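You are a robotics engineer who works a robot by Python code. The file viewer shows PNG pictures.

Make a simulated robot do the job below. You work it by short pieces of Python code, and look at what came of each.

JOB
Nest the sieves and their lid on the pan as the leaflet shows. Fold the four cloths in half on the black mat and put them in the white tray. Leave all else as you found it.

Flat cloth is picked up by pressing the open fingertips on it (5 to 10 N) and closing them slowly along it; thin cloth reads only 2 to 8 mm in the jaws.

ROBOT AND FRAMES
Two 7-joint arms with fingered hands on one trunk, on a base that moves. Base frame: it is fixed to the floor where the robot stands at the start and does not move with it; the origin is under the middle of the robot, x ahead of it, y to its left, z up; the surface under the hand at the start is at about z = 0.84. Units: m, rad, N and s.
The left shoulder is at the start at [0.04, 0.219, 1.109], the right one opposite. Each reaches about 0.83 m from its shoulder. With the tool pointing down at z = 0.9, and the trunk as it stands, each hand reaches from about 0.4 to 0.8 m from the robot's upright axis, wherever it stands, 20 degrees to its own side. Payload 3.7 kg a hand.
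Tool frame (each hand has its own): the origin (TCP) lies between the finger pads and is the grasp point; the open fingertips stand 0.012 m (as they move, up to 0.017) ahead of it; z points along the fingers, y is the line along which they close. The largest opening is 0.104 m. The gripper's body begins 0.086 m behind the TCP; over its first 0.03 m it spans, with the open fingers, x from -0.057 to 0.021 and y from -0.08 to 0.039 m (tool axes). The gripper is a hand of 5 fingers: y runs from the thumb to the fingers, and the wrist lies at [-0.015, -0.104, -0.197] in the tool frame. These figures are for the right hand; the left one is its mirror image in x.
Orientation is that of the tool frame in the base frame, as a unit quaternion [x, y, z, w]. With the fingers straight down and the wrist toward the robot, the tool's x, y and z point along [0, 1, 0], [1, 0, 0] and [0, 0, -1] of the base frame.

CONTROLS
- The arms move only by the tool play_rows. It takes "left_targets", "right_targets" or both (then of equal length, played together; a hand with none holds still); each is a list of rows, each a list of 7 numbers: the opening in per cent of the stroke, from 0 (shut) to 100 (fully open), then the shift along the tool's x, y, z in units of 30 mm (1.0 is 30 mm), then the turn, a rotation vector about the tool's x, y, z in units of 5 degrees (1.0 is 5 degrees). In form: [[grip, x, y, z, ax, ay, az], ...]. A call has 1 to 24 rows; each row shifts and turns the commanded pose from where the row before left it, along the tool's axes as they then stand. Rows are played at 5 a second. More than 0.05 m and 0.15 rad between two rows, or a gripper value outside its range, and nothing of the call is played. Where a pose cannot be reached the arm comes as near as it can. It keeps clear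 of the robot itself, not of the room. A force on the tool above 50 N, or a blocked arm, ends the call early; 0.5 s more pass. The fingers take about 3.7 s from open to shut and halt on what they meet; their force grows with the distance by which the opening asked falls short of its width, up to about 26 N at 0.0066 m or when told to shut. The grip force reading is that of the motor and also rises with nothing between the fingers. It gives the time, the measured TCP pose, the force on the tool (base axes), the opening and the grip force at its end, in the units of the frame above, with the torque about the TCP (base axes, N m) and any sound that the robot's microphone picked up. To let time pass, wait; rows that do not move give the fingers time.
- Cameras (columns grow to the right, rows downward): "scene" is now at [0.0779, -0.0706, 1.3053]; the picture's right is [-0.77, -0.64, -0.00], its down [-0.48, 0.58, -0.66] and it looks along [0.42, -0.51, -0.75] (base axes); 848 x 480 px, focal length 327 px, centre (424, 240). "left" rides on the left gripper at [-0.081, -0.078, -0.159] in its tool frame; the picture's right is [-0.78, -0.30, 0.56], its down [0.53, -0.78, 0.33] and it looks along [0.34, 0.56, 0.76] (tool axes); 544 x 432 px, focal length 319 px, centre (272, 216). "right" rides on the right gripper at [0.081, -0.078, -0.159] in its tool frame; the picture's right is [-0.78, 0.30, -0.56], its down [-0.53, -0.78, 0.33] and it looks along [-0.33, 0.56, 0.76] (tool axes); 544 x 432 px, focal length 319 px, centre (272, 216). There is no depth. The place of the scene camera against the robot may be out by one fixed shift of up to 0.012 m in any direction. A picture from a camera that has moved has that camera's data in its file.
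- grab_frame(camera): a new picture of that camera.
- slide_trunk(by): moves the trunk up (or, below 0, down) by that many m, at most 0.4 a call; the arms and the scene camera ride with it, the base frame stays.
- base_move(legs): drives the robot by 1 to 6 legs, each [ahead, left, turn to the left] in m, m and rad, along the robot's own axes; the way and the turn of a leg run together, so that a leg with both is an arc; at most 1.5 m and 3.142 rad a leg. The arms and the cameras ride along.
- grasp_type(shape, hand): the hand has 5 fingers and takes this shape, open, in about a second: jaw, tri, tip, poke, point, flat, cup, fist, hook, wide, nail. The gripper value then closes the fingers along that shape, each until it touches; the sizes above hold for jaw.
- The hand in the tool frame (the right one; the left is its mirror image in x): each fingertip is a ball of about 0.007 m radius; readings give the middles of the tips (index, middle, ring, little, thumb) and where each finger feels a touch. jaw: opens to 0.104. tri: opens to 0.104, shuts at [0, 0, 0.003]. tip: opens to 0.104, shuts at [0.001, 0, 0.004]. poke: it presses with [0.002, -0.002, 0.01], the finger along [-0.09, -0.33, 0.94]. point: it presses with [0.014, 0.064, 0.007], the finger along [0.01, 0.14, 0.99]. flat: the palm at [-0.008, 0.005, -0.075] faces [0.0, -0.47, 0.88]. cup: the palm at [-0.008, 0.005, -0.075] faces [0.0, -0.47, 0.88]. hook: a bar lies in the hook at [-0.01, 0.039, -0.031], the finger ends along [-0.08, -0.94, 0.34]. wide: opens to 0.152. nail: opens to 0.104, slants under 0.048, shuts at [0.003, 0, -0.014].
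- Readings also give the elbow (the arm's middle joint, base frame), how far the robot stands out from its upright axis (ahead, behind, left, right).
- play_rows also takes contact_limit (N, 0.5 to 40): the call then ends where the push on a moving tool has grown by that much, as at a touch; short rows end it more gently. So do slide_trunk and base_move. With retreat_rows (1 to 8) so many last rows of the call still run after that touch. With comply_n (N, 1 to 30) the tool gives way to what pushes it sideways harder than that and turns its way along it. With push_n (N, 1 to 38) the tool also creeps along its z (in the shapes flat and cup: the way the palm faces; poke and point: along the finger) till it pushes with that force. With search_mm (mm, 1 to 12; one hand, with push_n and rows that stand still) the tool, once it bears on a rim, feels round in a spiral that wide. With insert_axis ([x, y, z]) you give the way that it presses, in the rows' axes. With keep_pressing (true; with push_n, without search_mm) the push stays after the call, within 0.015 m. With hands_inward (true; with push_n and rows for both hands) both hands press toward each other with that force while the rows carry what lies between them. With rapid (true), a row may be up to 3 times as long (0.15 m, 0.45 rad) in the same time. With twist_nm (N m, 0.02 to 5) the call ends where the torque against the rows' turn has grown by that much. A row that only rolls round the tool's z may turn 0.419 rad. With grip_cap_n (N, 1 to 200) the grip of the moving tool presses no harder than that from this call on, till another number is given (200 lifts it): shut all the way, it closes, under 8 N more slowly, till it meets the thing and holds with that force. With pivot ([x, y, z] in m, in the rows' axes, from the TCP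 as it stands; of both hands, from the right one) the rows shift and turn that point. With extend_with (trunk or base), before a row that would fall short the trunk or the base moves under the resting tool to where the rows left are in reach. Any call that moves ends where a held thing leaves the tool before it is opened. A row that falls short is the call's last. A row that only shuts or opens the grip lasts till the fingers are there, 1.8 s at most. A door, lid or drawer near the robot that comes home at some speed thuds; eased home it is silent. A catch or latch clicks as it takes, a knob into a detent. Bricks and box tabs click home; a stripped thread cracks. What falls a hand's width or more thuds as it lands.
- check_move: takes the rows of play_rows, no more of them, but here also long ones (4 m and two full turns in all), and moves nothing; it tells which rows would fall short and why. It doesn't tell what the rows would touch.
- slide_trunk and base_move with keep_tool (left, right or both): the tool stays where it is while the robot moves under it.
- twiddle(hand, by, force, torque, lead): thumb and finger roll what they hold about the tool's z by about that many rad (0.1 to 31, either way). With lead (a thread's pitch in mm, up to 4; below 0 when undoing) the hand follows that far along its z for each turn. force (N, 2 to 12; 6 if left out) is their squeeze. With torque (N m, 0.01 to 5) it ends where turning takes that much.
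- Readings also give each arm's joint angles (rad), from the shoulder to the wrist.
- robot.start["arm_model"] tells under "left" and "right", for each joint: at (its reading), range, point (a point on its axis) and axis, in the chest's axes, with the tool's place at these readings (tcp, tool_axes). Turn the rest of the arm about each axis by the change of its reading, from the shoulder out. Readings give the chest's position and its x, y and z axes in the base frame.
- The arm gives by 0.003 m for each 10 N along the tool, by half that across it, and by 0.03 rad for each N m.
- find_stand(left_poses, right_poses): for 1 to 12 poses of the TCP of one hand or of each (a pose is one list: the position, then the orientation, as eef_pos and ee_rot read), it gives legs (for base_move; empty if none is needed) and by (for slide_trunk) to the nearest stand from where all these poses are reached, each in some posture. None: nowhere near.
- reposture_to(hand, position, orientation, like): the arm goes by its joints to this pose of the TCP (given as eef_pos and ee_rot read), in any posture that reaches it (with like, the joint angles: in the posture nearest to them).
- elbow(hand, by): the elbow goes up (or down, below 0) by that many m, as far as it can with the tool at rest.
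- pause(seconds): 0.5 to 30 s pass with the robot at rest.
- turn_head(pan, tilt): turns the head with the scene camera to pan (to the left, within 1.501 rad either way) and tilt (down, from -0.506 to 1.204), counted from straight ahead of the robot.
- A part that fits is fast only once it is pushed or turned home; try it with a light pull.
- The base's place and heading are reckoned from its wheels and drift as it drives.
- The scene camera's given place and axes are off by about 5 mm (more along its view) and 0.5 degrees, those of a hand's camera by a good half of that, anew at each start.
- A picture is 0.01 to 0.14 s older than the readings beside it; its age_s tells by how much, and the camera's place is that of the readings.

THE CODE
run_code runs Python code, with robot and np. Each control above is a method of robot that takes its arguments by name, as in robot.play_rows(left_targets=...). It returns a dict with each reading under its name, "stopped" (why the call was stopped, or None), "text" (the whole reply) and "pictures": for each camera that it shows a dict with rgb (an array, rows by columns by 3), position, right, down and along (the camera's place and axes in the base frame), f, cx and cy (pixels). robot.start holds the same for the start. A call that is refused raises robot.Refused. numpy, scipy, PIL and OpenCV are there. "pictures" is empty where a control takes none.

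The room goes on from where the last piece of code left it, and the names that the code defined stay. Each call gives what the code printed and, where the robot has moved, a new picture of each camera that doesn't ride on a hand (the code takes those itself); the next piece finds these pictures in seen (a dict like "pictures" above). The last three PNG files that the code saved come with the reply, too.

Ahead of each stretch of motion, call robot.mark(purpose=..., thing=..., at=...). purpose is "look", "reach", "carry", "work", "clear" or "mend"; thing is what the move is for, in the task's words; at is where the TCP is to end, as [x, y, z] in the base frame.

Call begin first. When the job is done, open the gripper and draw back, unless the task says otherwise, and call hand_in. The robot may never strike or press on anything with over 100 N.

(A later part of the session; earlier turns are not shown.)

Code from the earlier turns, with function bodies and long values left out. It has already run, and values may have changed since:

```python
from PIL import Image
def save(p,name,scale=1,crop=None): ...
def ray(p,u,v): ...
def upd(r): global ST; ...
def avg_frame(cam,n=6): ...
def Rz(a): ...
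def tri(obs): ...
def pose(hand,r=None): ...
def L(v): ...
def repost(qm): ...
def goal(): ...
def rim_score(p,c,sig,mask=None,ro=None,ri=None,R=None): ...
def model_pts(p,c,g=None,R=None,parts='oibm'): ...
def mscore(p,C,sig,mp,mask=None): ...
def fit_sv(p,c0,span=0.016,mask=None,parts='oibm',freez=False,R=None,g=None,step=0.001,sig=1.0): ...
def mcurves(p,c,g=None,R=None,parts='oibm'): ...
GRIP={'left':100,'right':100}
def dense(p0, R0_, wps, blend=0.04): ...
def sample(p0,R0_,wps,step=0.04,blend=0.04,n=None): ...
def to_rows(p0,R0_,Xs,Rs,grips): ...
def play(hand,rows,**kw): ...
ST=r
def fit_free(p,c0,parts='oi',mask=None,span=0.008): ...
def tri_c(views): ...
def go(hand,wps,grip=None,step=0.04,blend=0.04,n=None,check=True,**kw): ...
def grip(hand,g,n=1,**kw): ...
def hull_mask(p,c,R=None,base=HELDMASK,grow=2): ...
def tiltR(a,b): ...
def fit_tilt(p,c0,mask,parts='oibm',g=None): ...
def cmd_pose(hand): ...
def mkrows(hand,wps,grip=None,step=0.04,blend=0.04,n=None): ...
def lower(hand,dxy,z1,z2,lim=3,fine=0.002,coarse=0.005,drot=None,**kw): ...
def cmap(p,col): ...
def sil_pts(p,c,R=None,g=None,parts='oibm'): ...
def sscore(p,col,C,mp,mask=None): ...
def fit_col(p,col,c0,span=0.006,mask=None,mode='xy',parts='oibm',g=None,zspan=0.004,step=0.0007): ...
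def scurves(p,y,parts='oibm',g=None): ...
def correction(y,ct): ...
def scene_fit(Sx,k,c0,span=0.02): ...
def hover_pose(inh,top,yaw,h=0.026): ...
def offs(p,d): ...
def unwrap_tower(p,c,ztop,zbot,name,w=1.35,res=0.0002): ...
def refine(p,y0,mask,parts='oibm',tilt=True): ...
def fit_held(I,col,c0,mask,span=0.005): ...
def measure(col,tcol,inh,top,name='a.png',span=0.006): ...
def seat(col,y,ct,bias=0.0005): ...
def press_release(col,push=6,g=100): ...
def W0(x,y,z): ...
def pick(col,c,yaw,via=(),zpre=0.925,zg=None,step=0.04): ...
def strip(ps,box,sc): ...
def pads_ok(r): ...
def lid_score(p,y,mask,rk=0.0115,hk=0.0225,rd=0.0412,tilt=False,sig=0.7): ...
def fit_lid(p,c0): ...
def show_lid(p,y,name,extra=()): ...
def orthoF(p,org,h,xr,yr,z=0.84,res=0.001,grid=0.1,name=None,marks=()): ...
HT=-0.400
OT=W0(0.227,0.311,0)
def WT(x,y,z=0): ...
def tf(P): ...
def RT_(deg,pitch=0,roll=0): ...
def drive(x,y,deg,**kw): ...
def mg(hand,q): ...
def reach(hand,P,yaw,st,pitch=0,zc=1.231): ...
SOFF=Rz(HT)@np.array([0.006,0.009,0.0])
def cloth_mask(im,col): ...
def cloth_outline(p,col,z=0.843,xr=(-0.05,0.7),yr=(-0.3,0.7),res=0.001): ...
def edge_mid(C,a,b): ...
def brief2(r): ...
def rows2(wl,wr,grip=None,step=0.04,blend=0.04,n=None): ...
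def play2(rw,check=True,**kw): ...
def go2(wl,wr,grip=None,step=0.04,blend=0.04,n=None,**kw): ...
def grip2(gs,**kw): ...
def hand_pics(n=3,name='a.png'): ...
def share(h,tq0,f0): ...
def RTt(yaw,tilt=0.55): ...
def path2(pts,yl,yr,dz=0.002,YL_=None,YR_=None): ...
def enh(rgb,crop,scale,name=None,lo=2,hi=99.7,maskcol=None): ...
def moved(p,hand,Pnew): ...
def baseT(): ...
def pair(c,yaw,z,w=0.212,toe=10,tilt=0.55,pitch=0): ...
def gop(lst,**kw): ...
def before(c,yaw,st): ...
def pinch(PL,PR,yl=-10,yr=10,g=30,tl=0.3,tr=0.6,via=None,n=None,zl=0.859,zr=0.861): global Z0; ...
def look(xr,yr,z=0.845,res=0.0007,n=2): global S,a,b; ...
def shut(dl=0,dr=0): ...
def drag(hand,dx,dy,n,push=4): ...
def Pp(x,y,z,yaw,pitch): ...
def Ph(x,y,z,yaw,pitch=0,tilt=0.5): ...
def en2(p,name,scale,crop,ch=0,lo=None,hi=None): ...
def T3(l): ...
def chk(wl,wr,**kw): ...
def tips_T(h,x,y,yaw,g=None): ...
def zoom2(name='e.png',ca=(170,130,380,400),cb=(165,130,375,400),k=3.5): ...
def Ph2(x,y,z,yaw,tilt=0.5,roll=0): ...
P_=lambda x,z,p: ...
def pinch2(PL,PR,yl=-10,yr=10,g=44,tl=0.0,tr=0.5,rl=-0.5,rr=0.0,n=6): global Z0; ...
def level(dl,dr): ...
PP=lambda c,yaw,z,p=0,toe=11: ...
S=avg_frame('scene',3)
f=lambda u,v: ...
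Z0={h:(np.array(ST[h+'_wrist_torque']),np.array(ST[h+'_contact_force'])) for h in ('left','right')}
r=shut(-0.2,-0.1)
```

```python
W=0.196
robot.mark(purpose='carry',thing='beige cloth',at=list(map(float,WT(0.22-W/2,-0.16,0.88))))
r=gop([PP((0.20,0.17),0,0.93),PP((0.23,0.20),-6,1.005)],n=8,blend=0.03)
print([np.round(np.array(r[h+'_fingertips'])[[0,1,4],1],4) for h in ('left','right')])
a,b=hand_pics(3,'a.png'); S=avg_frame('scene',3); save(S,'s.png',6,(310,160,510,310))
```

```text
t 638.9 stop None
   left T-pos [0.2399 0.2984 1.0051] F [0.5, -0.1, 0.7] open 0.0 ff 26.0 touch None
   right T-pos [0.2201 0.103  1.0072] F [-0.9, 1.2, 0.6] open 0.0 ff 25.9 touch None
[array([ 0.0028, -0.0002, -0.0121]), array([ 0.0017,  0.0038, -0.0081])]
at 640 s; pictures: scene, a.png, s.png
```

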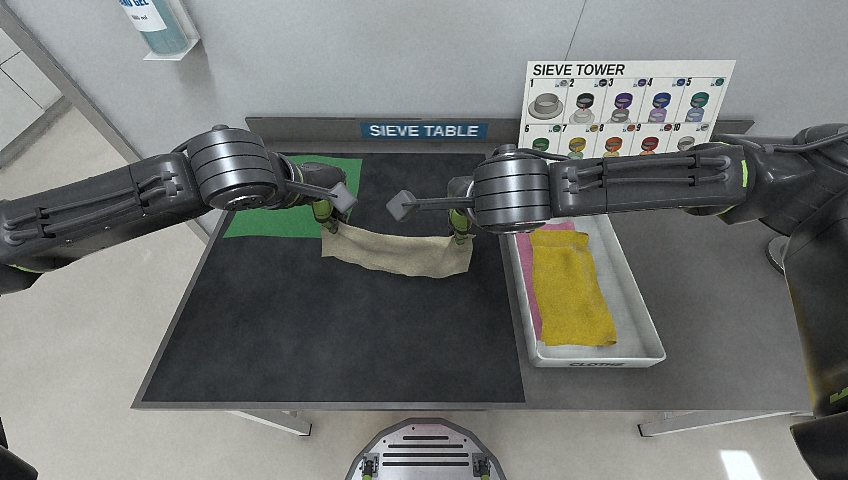

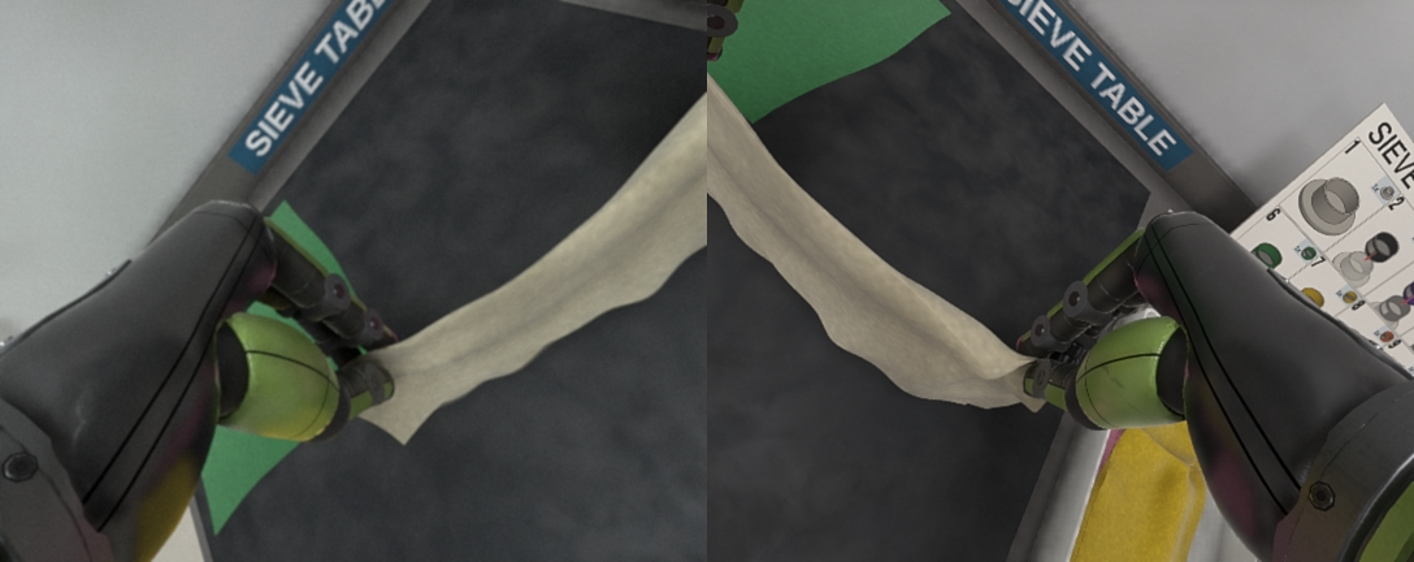

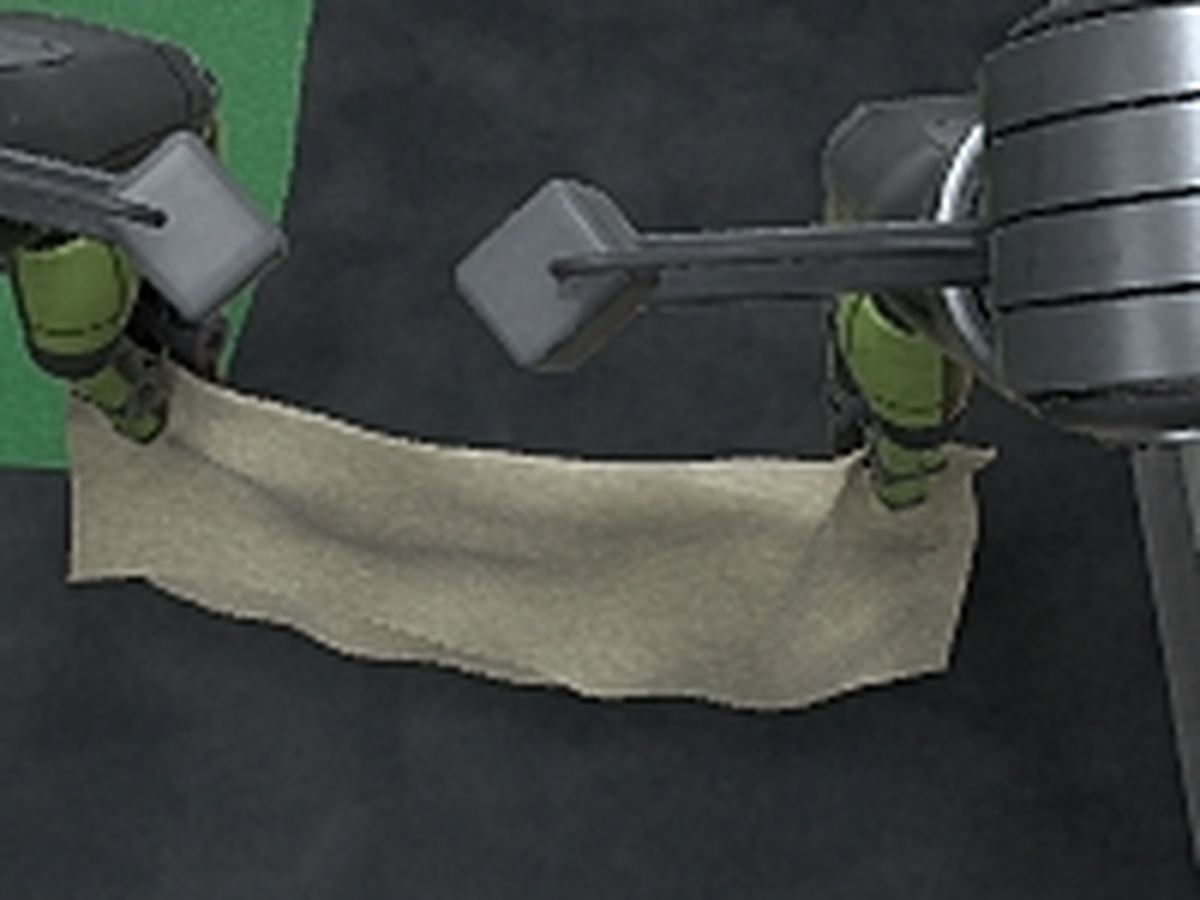

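```python
So=offs(S,SOFF)
f=lambda u,v:(So,310+u/6,160+v/6)
print('near L',tf(tri([(a,405/1.3,445/1.3),f(68,580)])).round(3))
print('near R',tf(tri([(b,(990-707)/1.3,408/1.3),f(948,668)])).round(3))
a=avg_frame('left',8); b=avg_frame('right',6)
e1=enh(a['rgb'],(260,190,480,360),4); e2=enh(b['rgb'],(50,170,270,340),4)
Image.fromarray(np.hstack([e1,e2])).save('e.png')
```

```text
near L [0.226 0.34  0.923]
near R [0.224 0.074 0.877]
at 640 s; pictures: e.png
```

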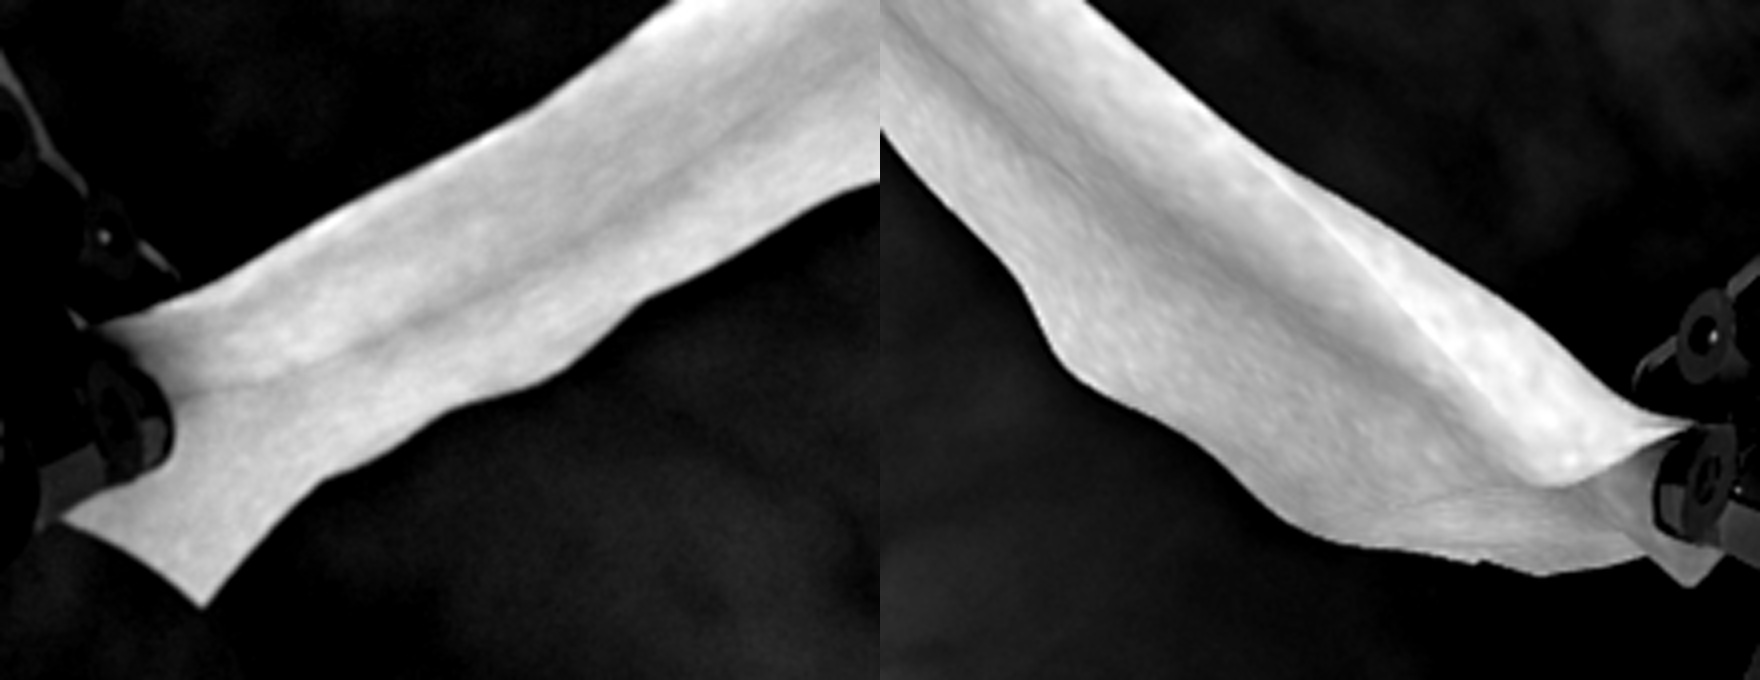

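```python
robot.mark(purpose='look',thing='beige cloth',at=list(map(float,WT(0.33,0.14,1.13))))
r=gop([PP((0.34,0.24),-10,1.13)],n=6)
a,b=hand_pics(3,'a.png'); S=avg_frame('scene',5); save(S,'s.png',6,(270,60,490,230))
```

```text
t 641.7 stop None
   left T-pos [0.3569 0.337  1.1297] F [0.5, -0.4, 1.1] open 0.0 ff 26.0 touch None
   right T-pos [0.3227 0.1438 1.1316] F [-0.8, 1.3, 0.5] open 0.0 ff 26.1 touch None
at 642 s; pictures: scene, a.png, s.png
```

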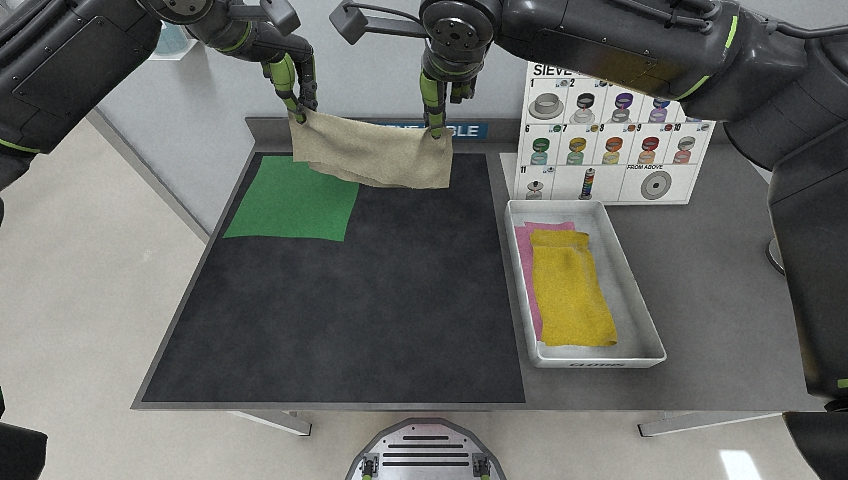

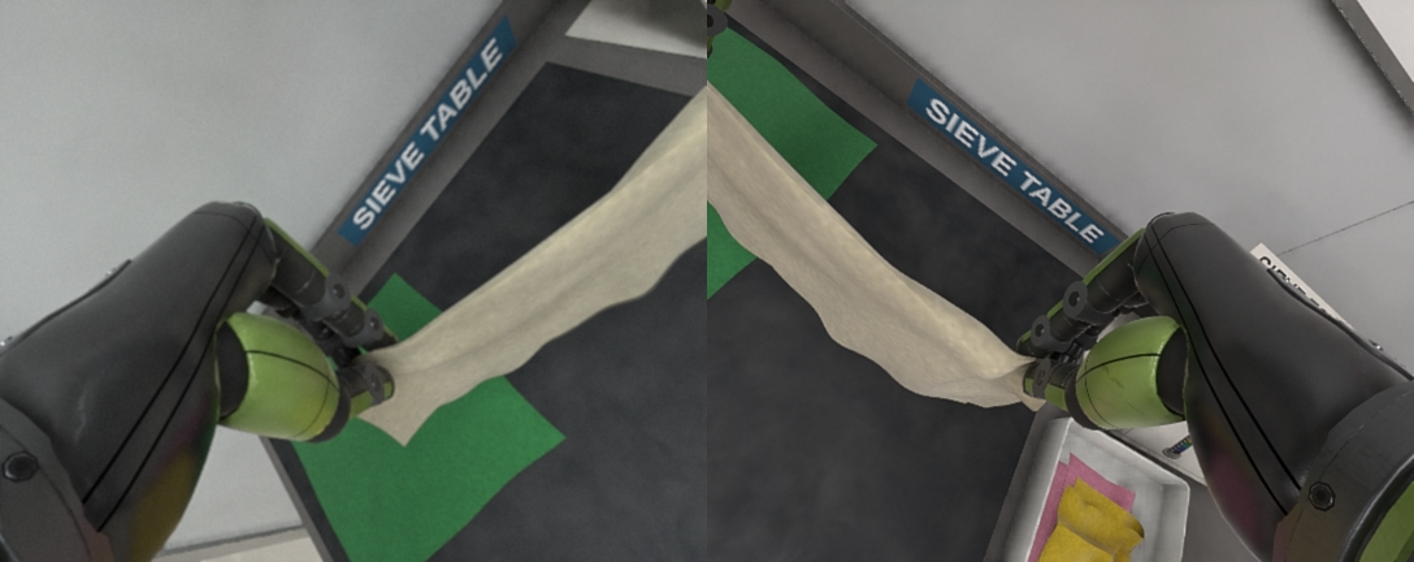

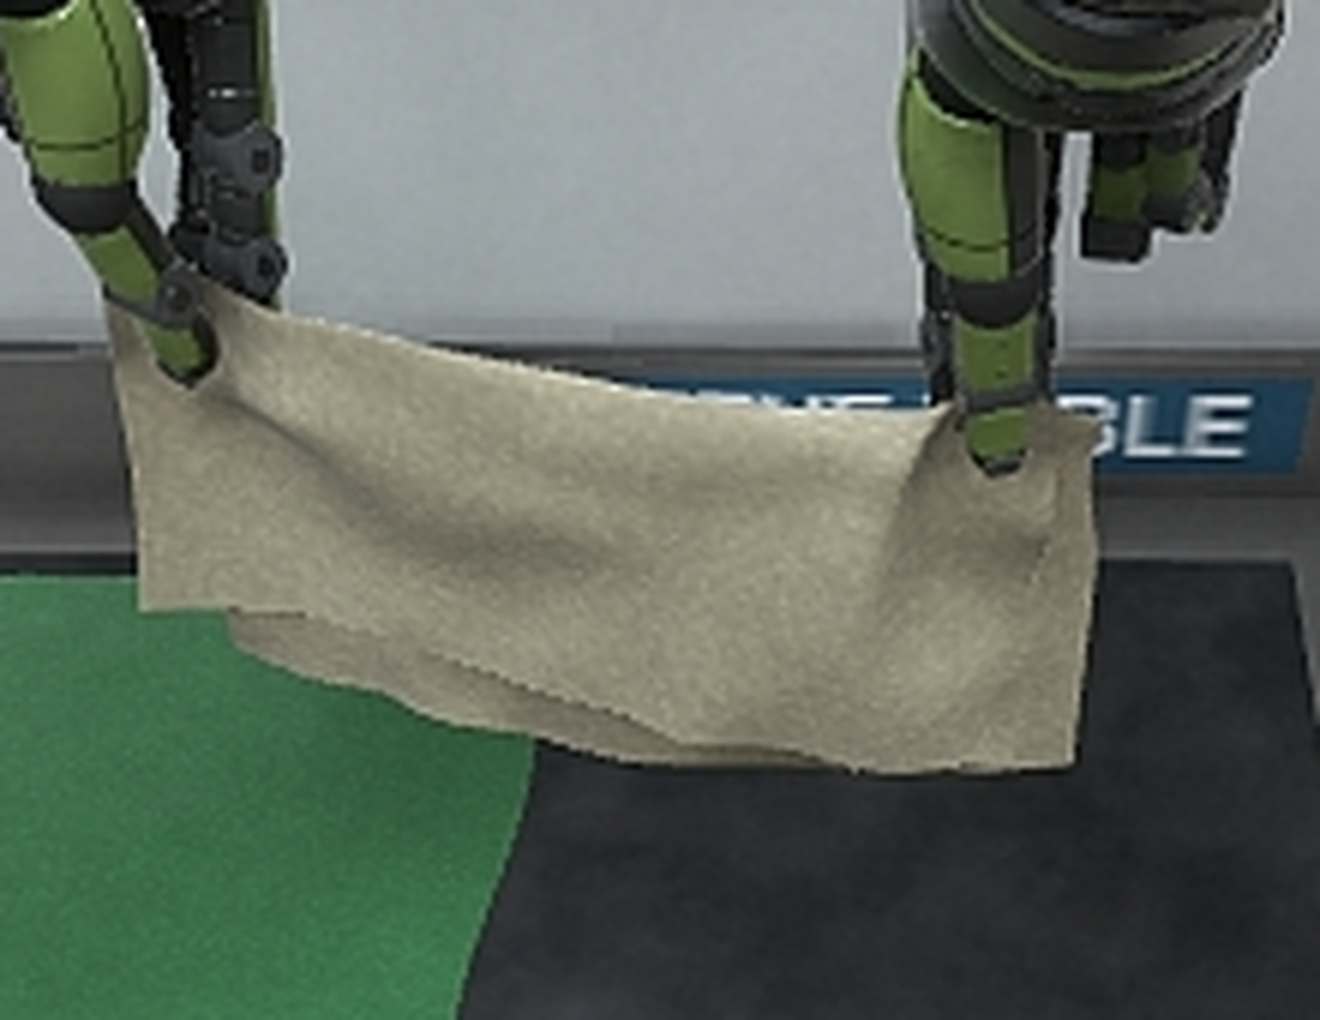

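```python
So=offs(S,SOFF)
f=lambda u,v:(So,270+u/6,60+v/6)
pl=tf(pose('left')[0]); pr=tf(pose('right')[0])
Ry=Rz(np.radians(10))
nL=tf(tri([(a,405/1.3,445/1.3),f(140,610)])); nR=tf(tri([(b,(990-707)/1.3,408/1.3),f(1075,765)]))
print('near L rel',(Ry@(nL-pl)).round(3),'near R rel',(Ry@(nR-pr)).round(3))
for name,(u,v),p0 in (('far L',(235,645),pl),('foldend L',(105,285),pl),('far R?',(1075,765),pr)):
    o,d=ray(*f(u,v)); d=d/np.linalg.norm(d)
    print(name)
    t0=np.dot(WT(*p0)-o,d)
    for t in np.arange(t0-0.02,t0+0.13,0.012):
        q=Ry@(tf(o+t*d)-p0); print('   ',q.round(3),np.linalg.norm(q+[0,0,0.004]).round(3))
```

```text
near L rel [-0.017  0.043 -0.09 ] near R rel [ 0.007 -0.028 -0.131]
far L
    [-0.069 -0.016 -0.048] 0.083
    [-0.061 -0.01  -0.056] 0.081
    [-0.054 -0.005 -0.063] 0.08
    [-0.046  0.    -0.071] 0.081
    [-0.039  0.006 -0.079] 0.084
    [-0.031  0.011 -0.086] 0.089
    [-0.023  0.016 -0.094] 0.094
    [-0.016  0.022 -0.101] 0.101
    [-0.008  0.027 -0.109] 0.109
    [-0.001  0.032 -0.117] 0.117
    [ 0.007  0.038 -0.124] 0.126
    [ 0.015  0.043 -0.132] 0.136
    [ 0.022  0.048 -0.139] 0.146
foldend L
    [-0.024  0.015  0.02 ] 0.037
    [-0.016  0.021  0.014] 0.032
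    [-0.007  0.026  0.008] 0.03
    [0.001 0.032 0.002] 0.033
    [ 0.01   0.038 -0.004] 0.04
    [ 0.018  0.044 -0.01 ] 0.048
    [ 0.027  0.05  -0.016] 0.058
    [ 0.036  0.056 -0.022] 0.069
    [ 0.044  0.062 -0.028] 0.08
    [ 0.053  0.068 -0.034] 0.091
    [ 0.061  0.074 -0.04 ] 0.102
    [ 0.07   0.08  -0.046] 0.114
    [ 0.078  0.086 -0.052] 0.126
far R?
    [-0.075 -0.034 -0.048] 0.093
    [-0.066 -0.034 -0.056] 0.091
    [-0.058 -0.033 -0.065] 0.09
    [-0.049 -0.032 -0.074] 0.091
    [-0.041 -0.032 -0.082] 0.094
    [-0.032 -0.031 -0.091] 0.098
    [-0.024 -0.031 -0.099] 0.103
    [-0.016 -0.03  -0.108] 0.109
    [-0.007 -0.029 -0.116] 0.116
    [ 0.001 -0.029 -0.125] 0.124
    [ 0.01  -0.028 -0.133] 0.133
    [ 0.018 -0.028 -0.142] 0.142
    [ 0.027 -0.027 -0.15 ] 0.151
at 642 s; pictures: none, as the robot has not moved
```

```python
robot.mark(purpose='mend',thing='beige cloth',at=list(map(float,WT(0.32,0.062,0.864))))
yc=0.16
def PL2(x,zl,zr,yc=0.16,p=0):
    l,r_=PP((x,yc),0,zl,p); return l,(np.r_[r_[0][:2],zr],r_[1])
r=gop([PL2(0.19,1.02,1.03),PL2(0.19,0.976,0.991),PL2(0.215,0.946,0.963),PL2(0.265,0.90,0.915),PL2(0.315,0.863,0.865)],n=16,blend=0.015)
look((0.14,0.38),(0.0,0.33),z=0.848,res=0.00055,n=4); save(S,'s.png',6,(330,200,520,345))
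```

```text
t 645.8 stop None
   left T-pos [0.3142 0.2577 0.8629] F [0.7, -0.2, 1.2] open 0.0 ff 25.8 touch None
   right T-pos [0.3156 0.061  0.8643] F [-0.9, 1.3, 0.7] open 0.0 ff 26.3 touch None
at 646 s; pictures: scene, a.png, o.png, s.png
```

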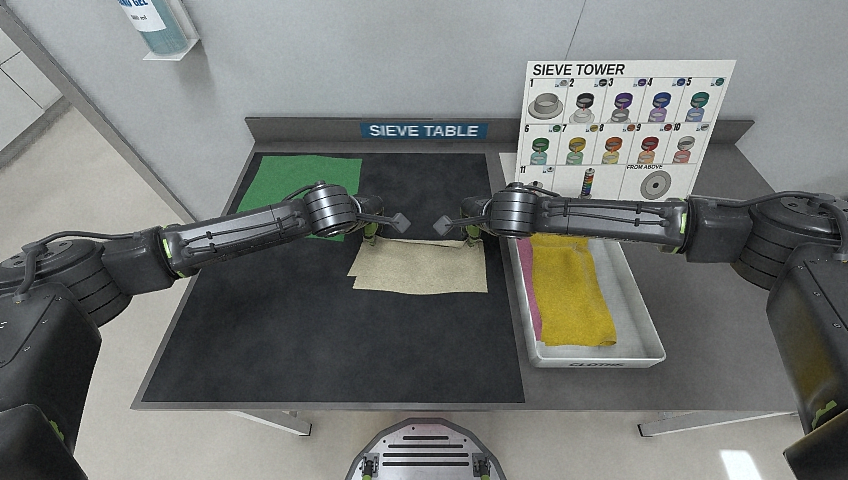

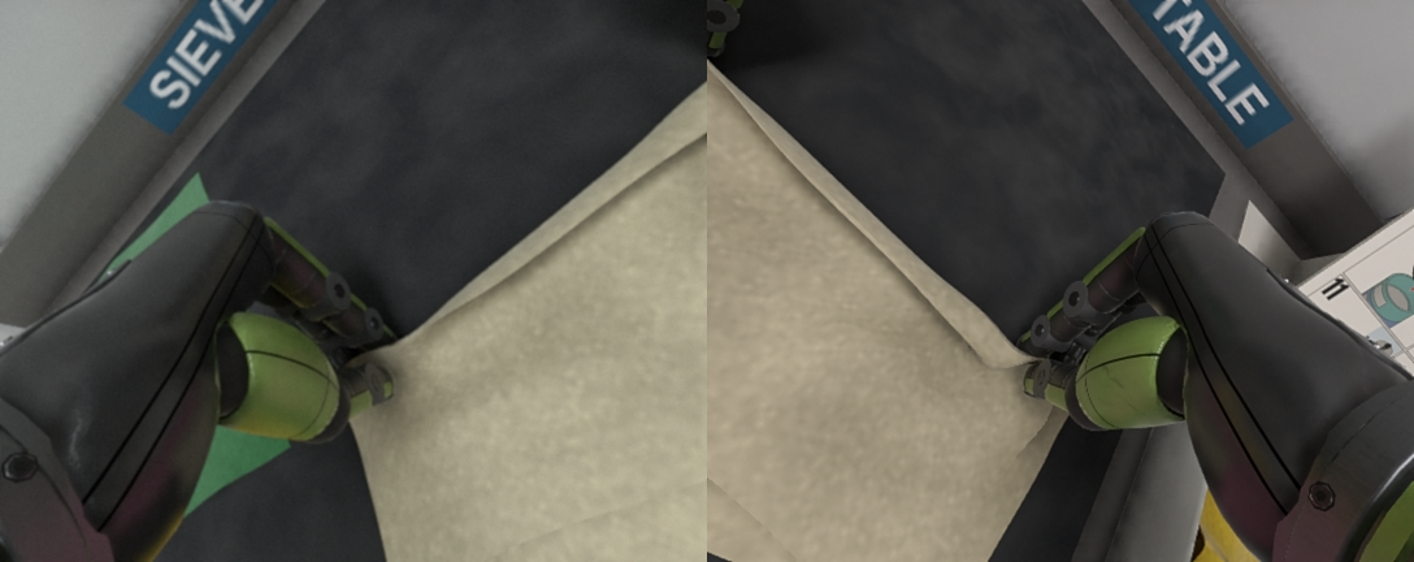

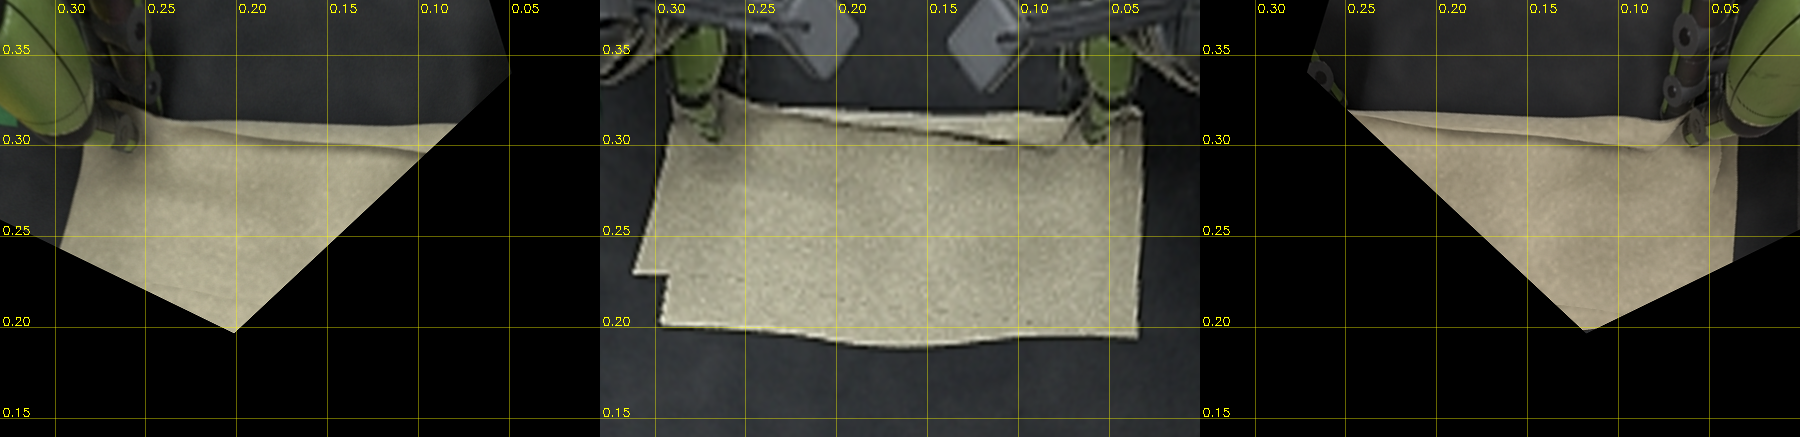

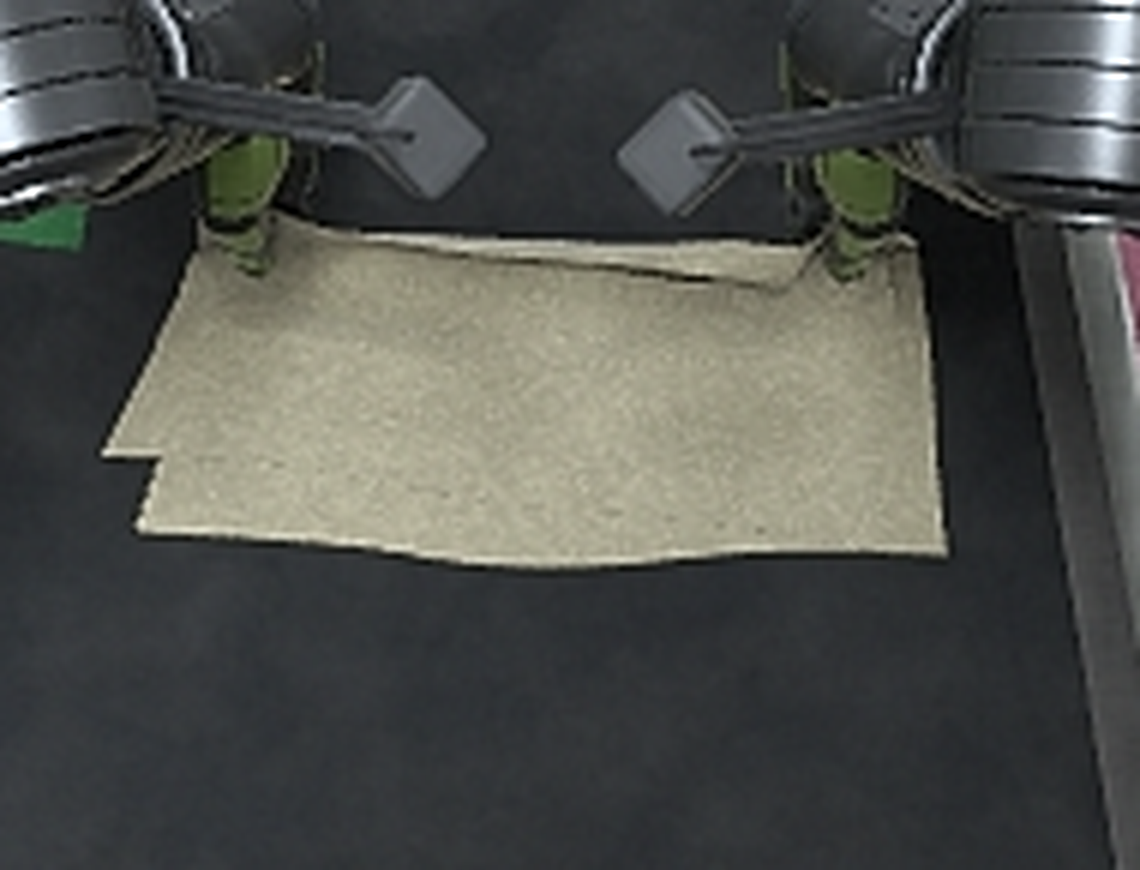

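```python
Sx=So  # picture with the tray in full view
Image.fromarray(orthoF(Sx,OT,HT,(0.05,0.42),(-0.24,0.0),z=0.85,res=0.0004,grid=0.02)).save('o.png')
save(Sx,'s.png',8,(500,195,640,365))
```

```text
at 646 s; pictures: o.png, s.png
```

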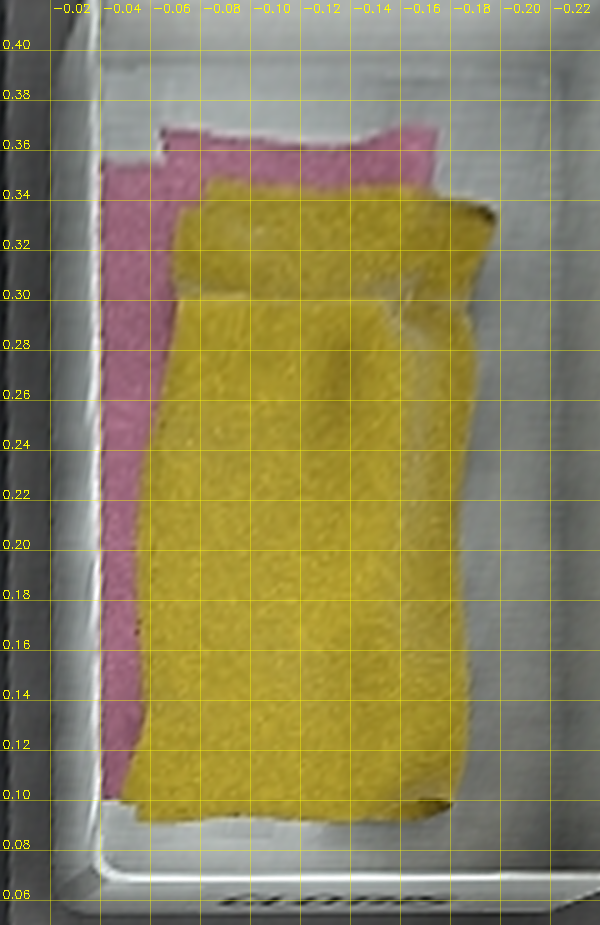

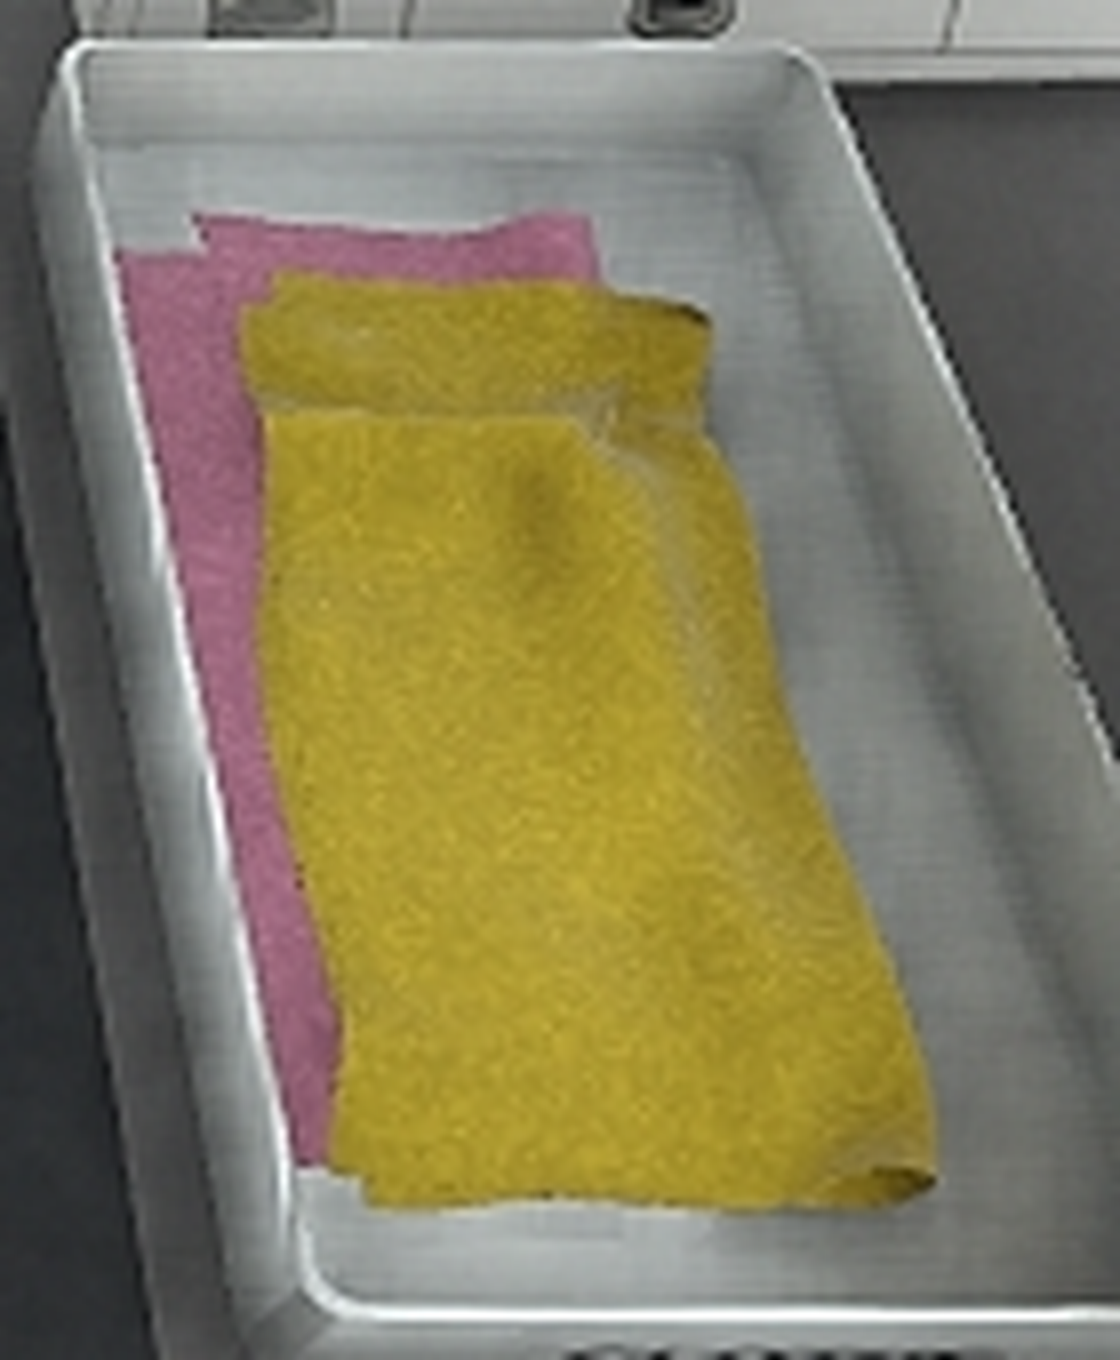

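```python
robot.mark(purpose='mend',thing='beige cloth',at=list(map(float,WT(0.23,0.29,0.858))))
r=upd(robot.play_rows(left_targets=[[30,0,0,0,0,0,0]])); GRIP['left']=30
r=go('left',[Ph(0.318,0.259,0.90,-11,0,0.3),Ph(0.262,0.29,0.895,-11,0,-7)],n=7,blend=0.015)
a=avg_frame('left',8); S=avg_frame('scene',5); save(a,'a.png',2.5)
Image.fromarray(np.hstack([orthoF(p,OT,HT,(0.17,0.36),(0.20,0.35),z=0.847,res=0.00025,grid=0.02) for p in (a,offs(S,SOFF))])).save('o.png')
print(np.round(ST['left_fingertips'],4))
```

```text
t 648.8 stop None | pos [0.4712, 0.1019, 0.8952] F [1.0, -0.4, 0.9] T [0.12, 0.18, -0.03] open 0.031 ff 0.2
[[-0.0081  0.0234  0.0046]
 [ 0.0086  0.0238  0.0037]
 [ 0.0253 -0.0067 -0.0561]
 [ 0.036  -0.0091 -0.062 ]
 [-0.0006 -0.0236  0.003 ]]
at 649 s; pictures: scene, a.png, o.png
```

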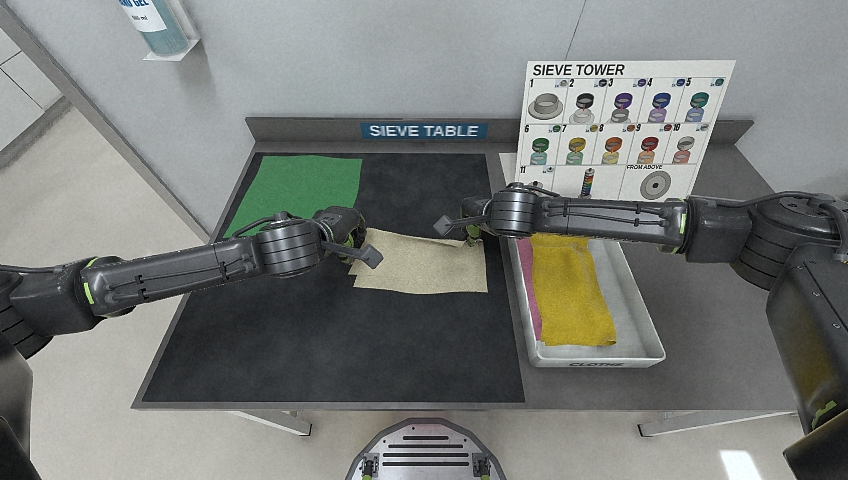

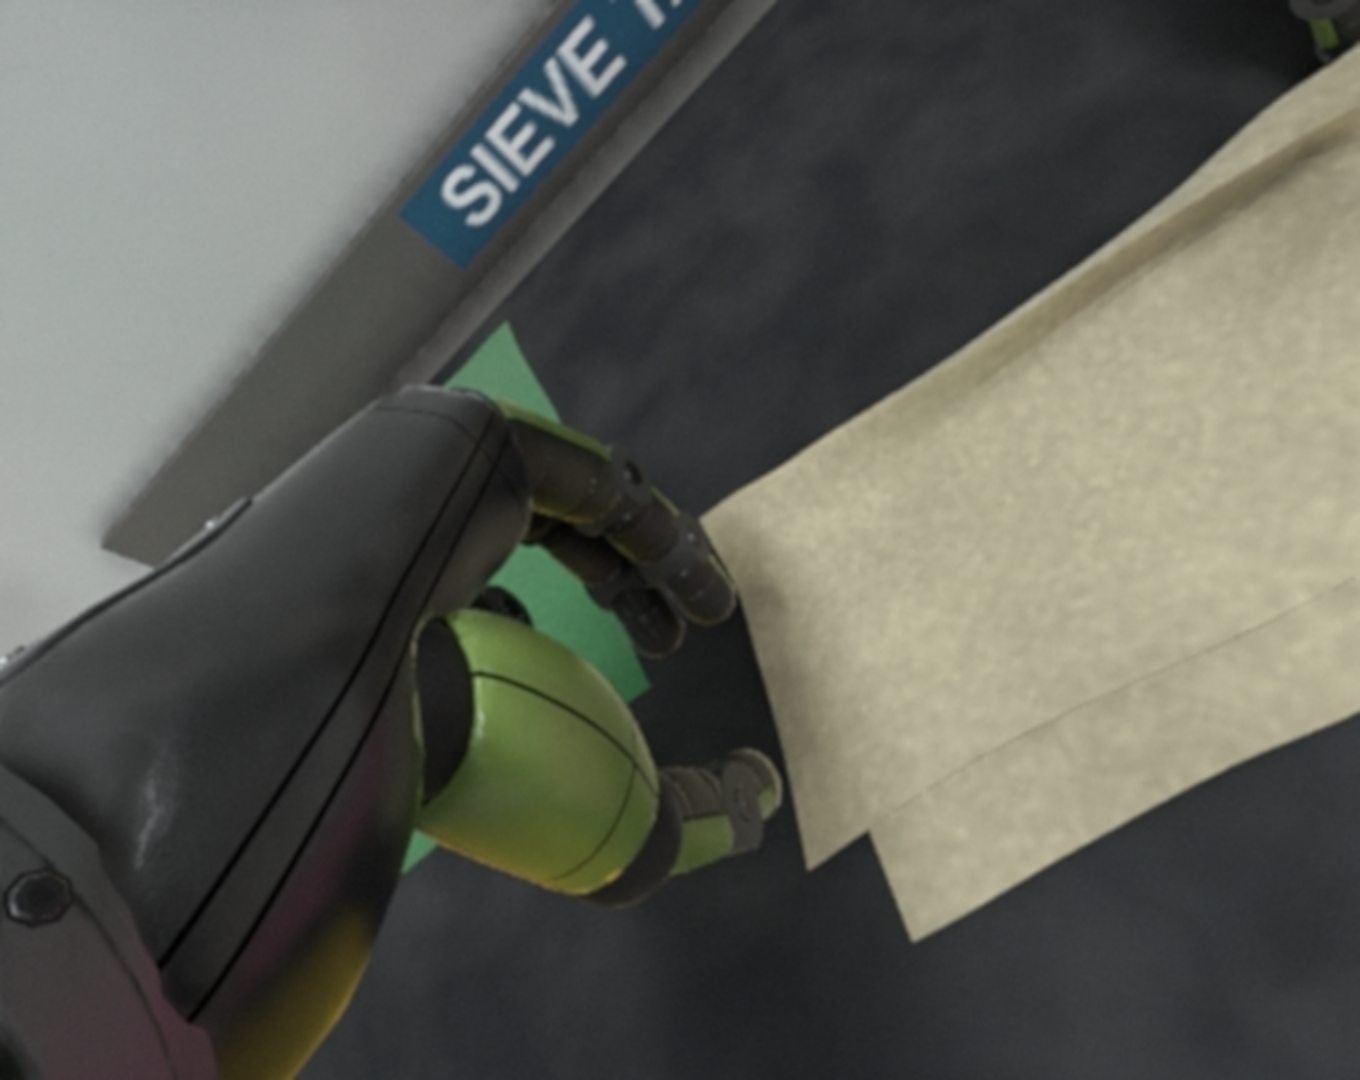

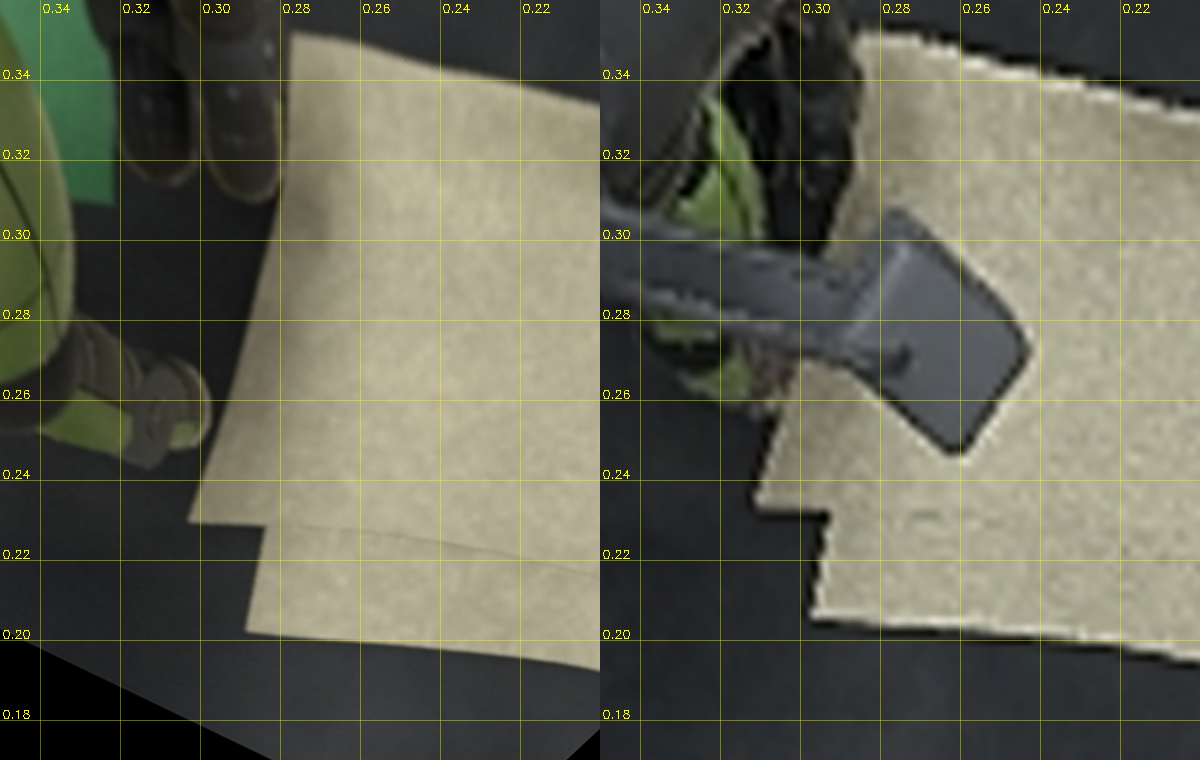

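```python
P0,R0=Ph(0,0,0.86,-11,0,-7); off=tf(P0+R0@np.array(ST['left_fingertips'])[4])-tf(P0); print(off)
tx,ty=0.236-off[0],0.294-off[1]
r=go('left',[Ph(tx,ty,0.860,-11,0,-7)],n=3)
r=upd(robot.play_rows(left_targets=[[30,0,0,0,0,0,0]]*3,push_n=3.5)); brief2(r)
a1=avg_frame('left',3)
r=drag('left',-0.027,-0.002,5,push=3.5)
a=avg_frame('left',5); S=avg_frame('scene',5)
Image.fromarray(np.hstack([orthoF(p,OT,HT,(0.15,0.36),(0.18,0.33),z=0.847,res=0.0003,grid=0.02) for p in (a1,a,offs(S,SOFF))])).save('o.png')
```

```text
[-0.02274932  0.00381079 -0.00585375]
t 649.9 stop None | pos [0.4683, 0.1037, 0.86] F [1.1, -0.5, 1.0] T [0.13, 0.19, -0.03] open 0.031 ff 0.1
t 650.6 stop None
   left T-pos [0.2584 0.2902 0.8581] F [0.8, -0.1, 3.1] open 0.0313 ff 0.0 touch [None, None, None, None, [-0.0036, -0.027, 0.012]]
   right T-pos [0.3155 0.061  0.8644] F [-0.7, 1.2, 0.6] open 0.0 ff 26.2 touch None
t 652.1 stop None
   left T-pos [0.2325 0.2881 0.8572] F [2.4, -1.1, 5.7] open 0.0313 ff 0.0 touch [None, None, None, None, [-0.0038, -0.0241, 0.0115]]
   right T-pos [0.3154 0.0611 0.8644] F [-0.9, 1.3, 0.7] open 0.0 ff 25.7 touch None
at 652 s; pictures: scene, o.png
```

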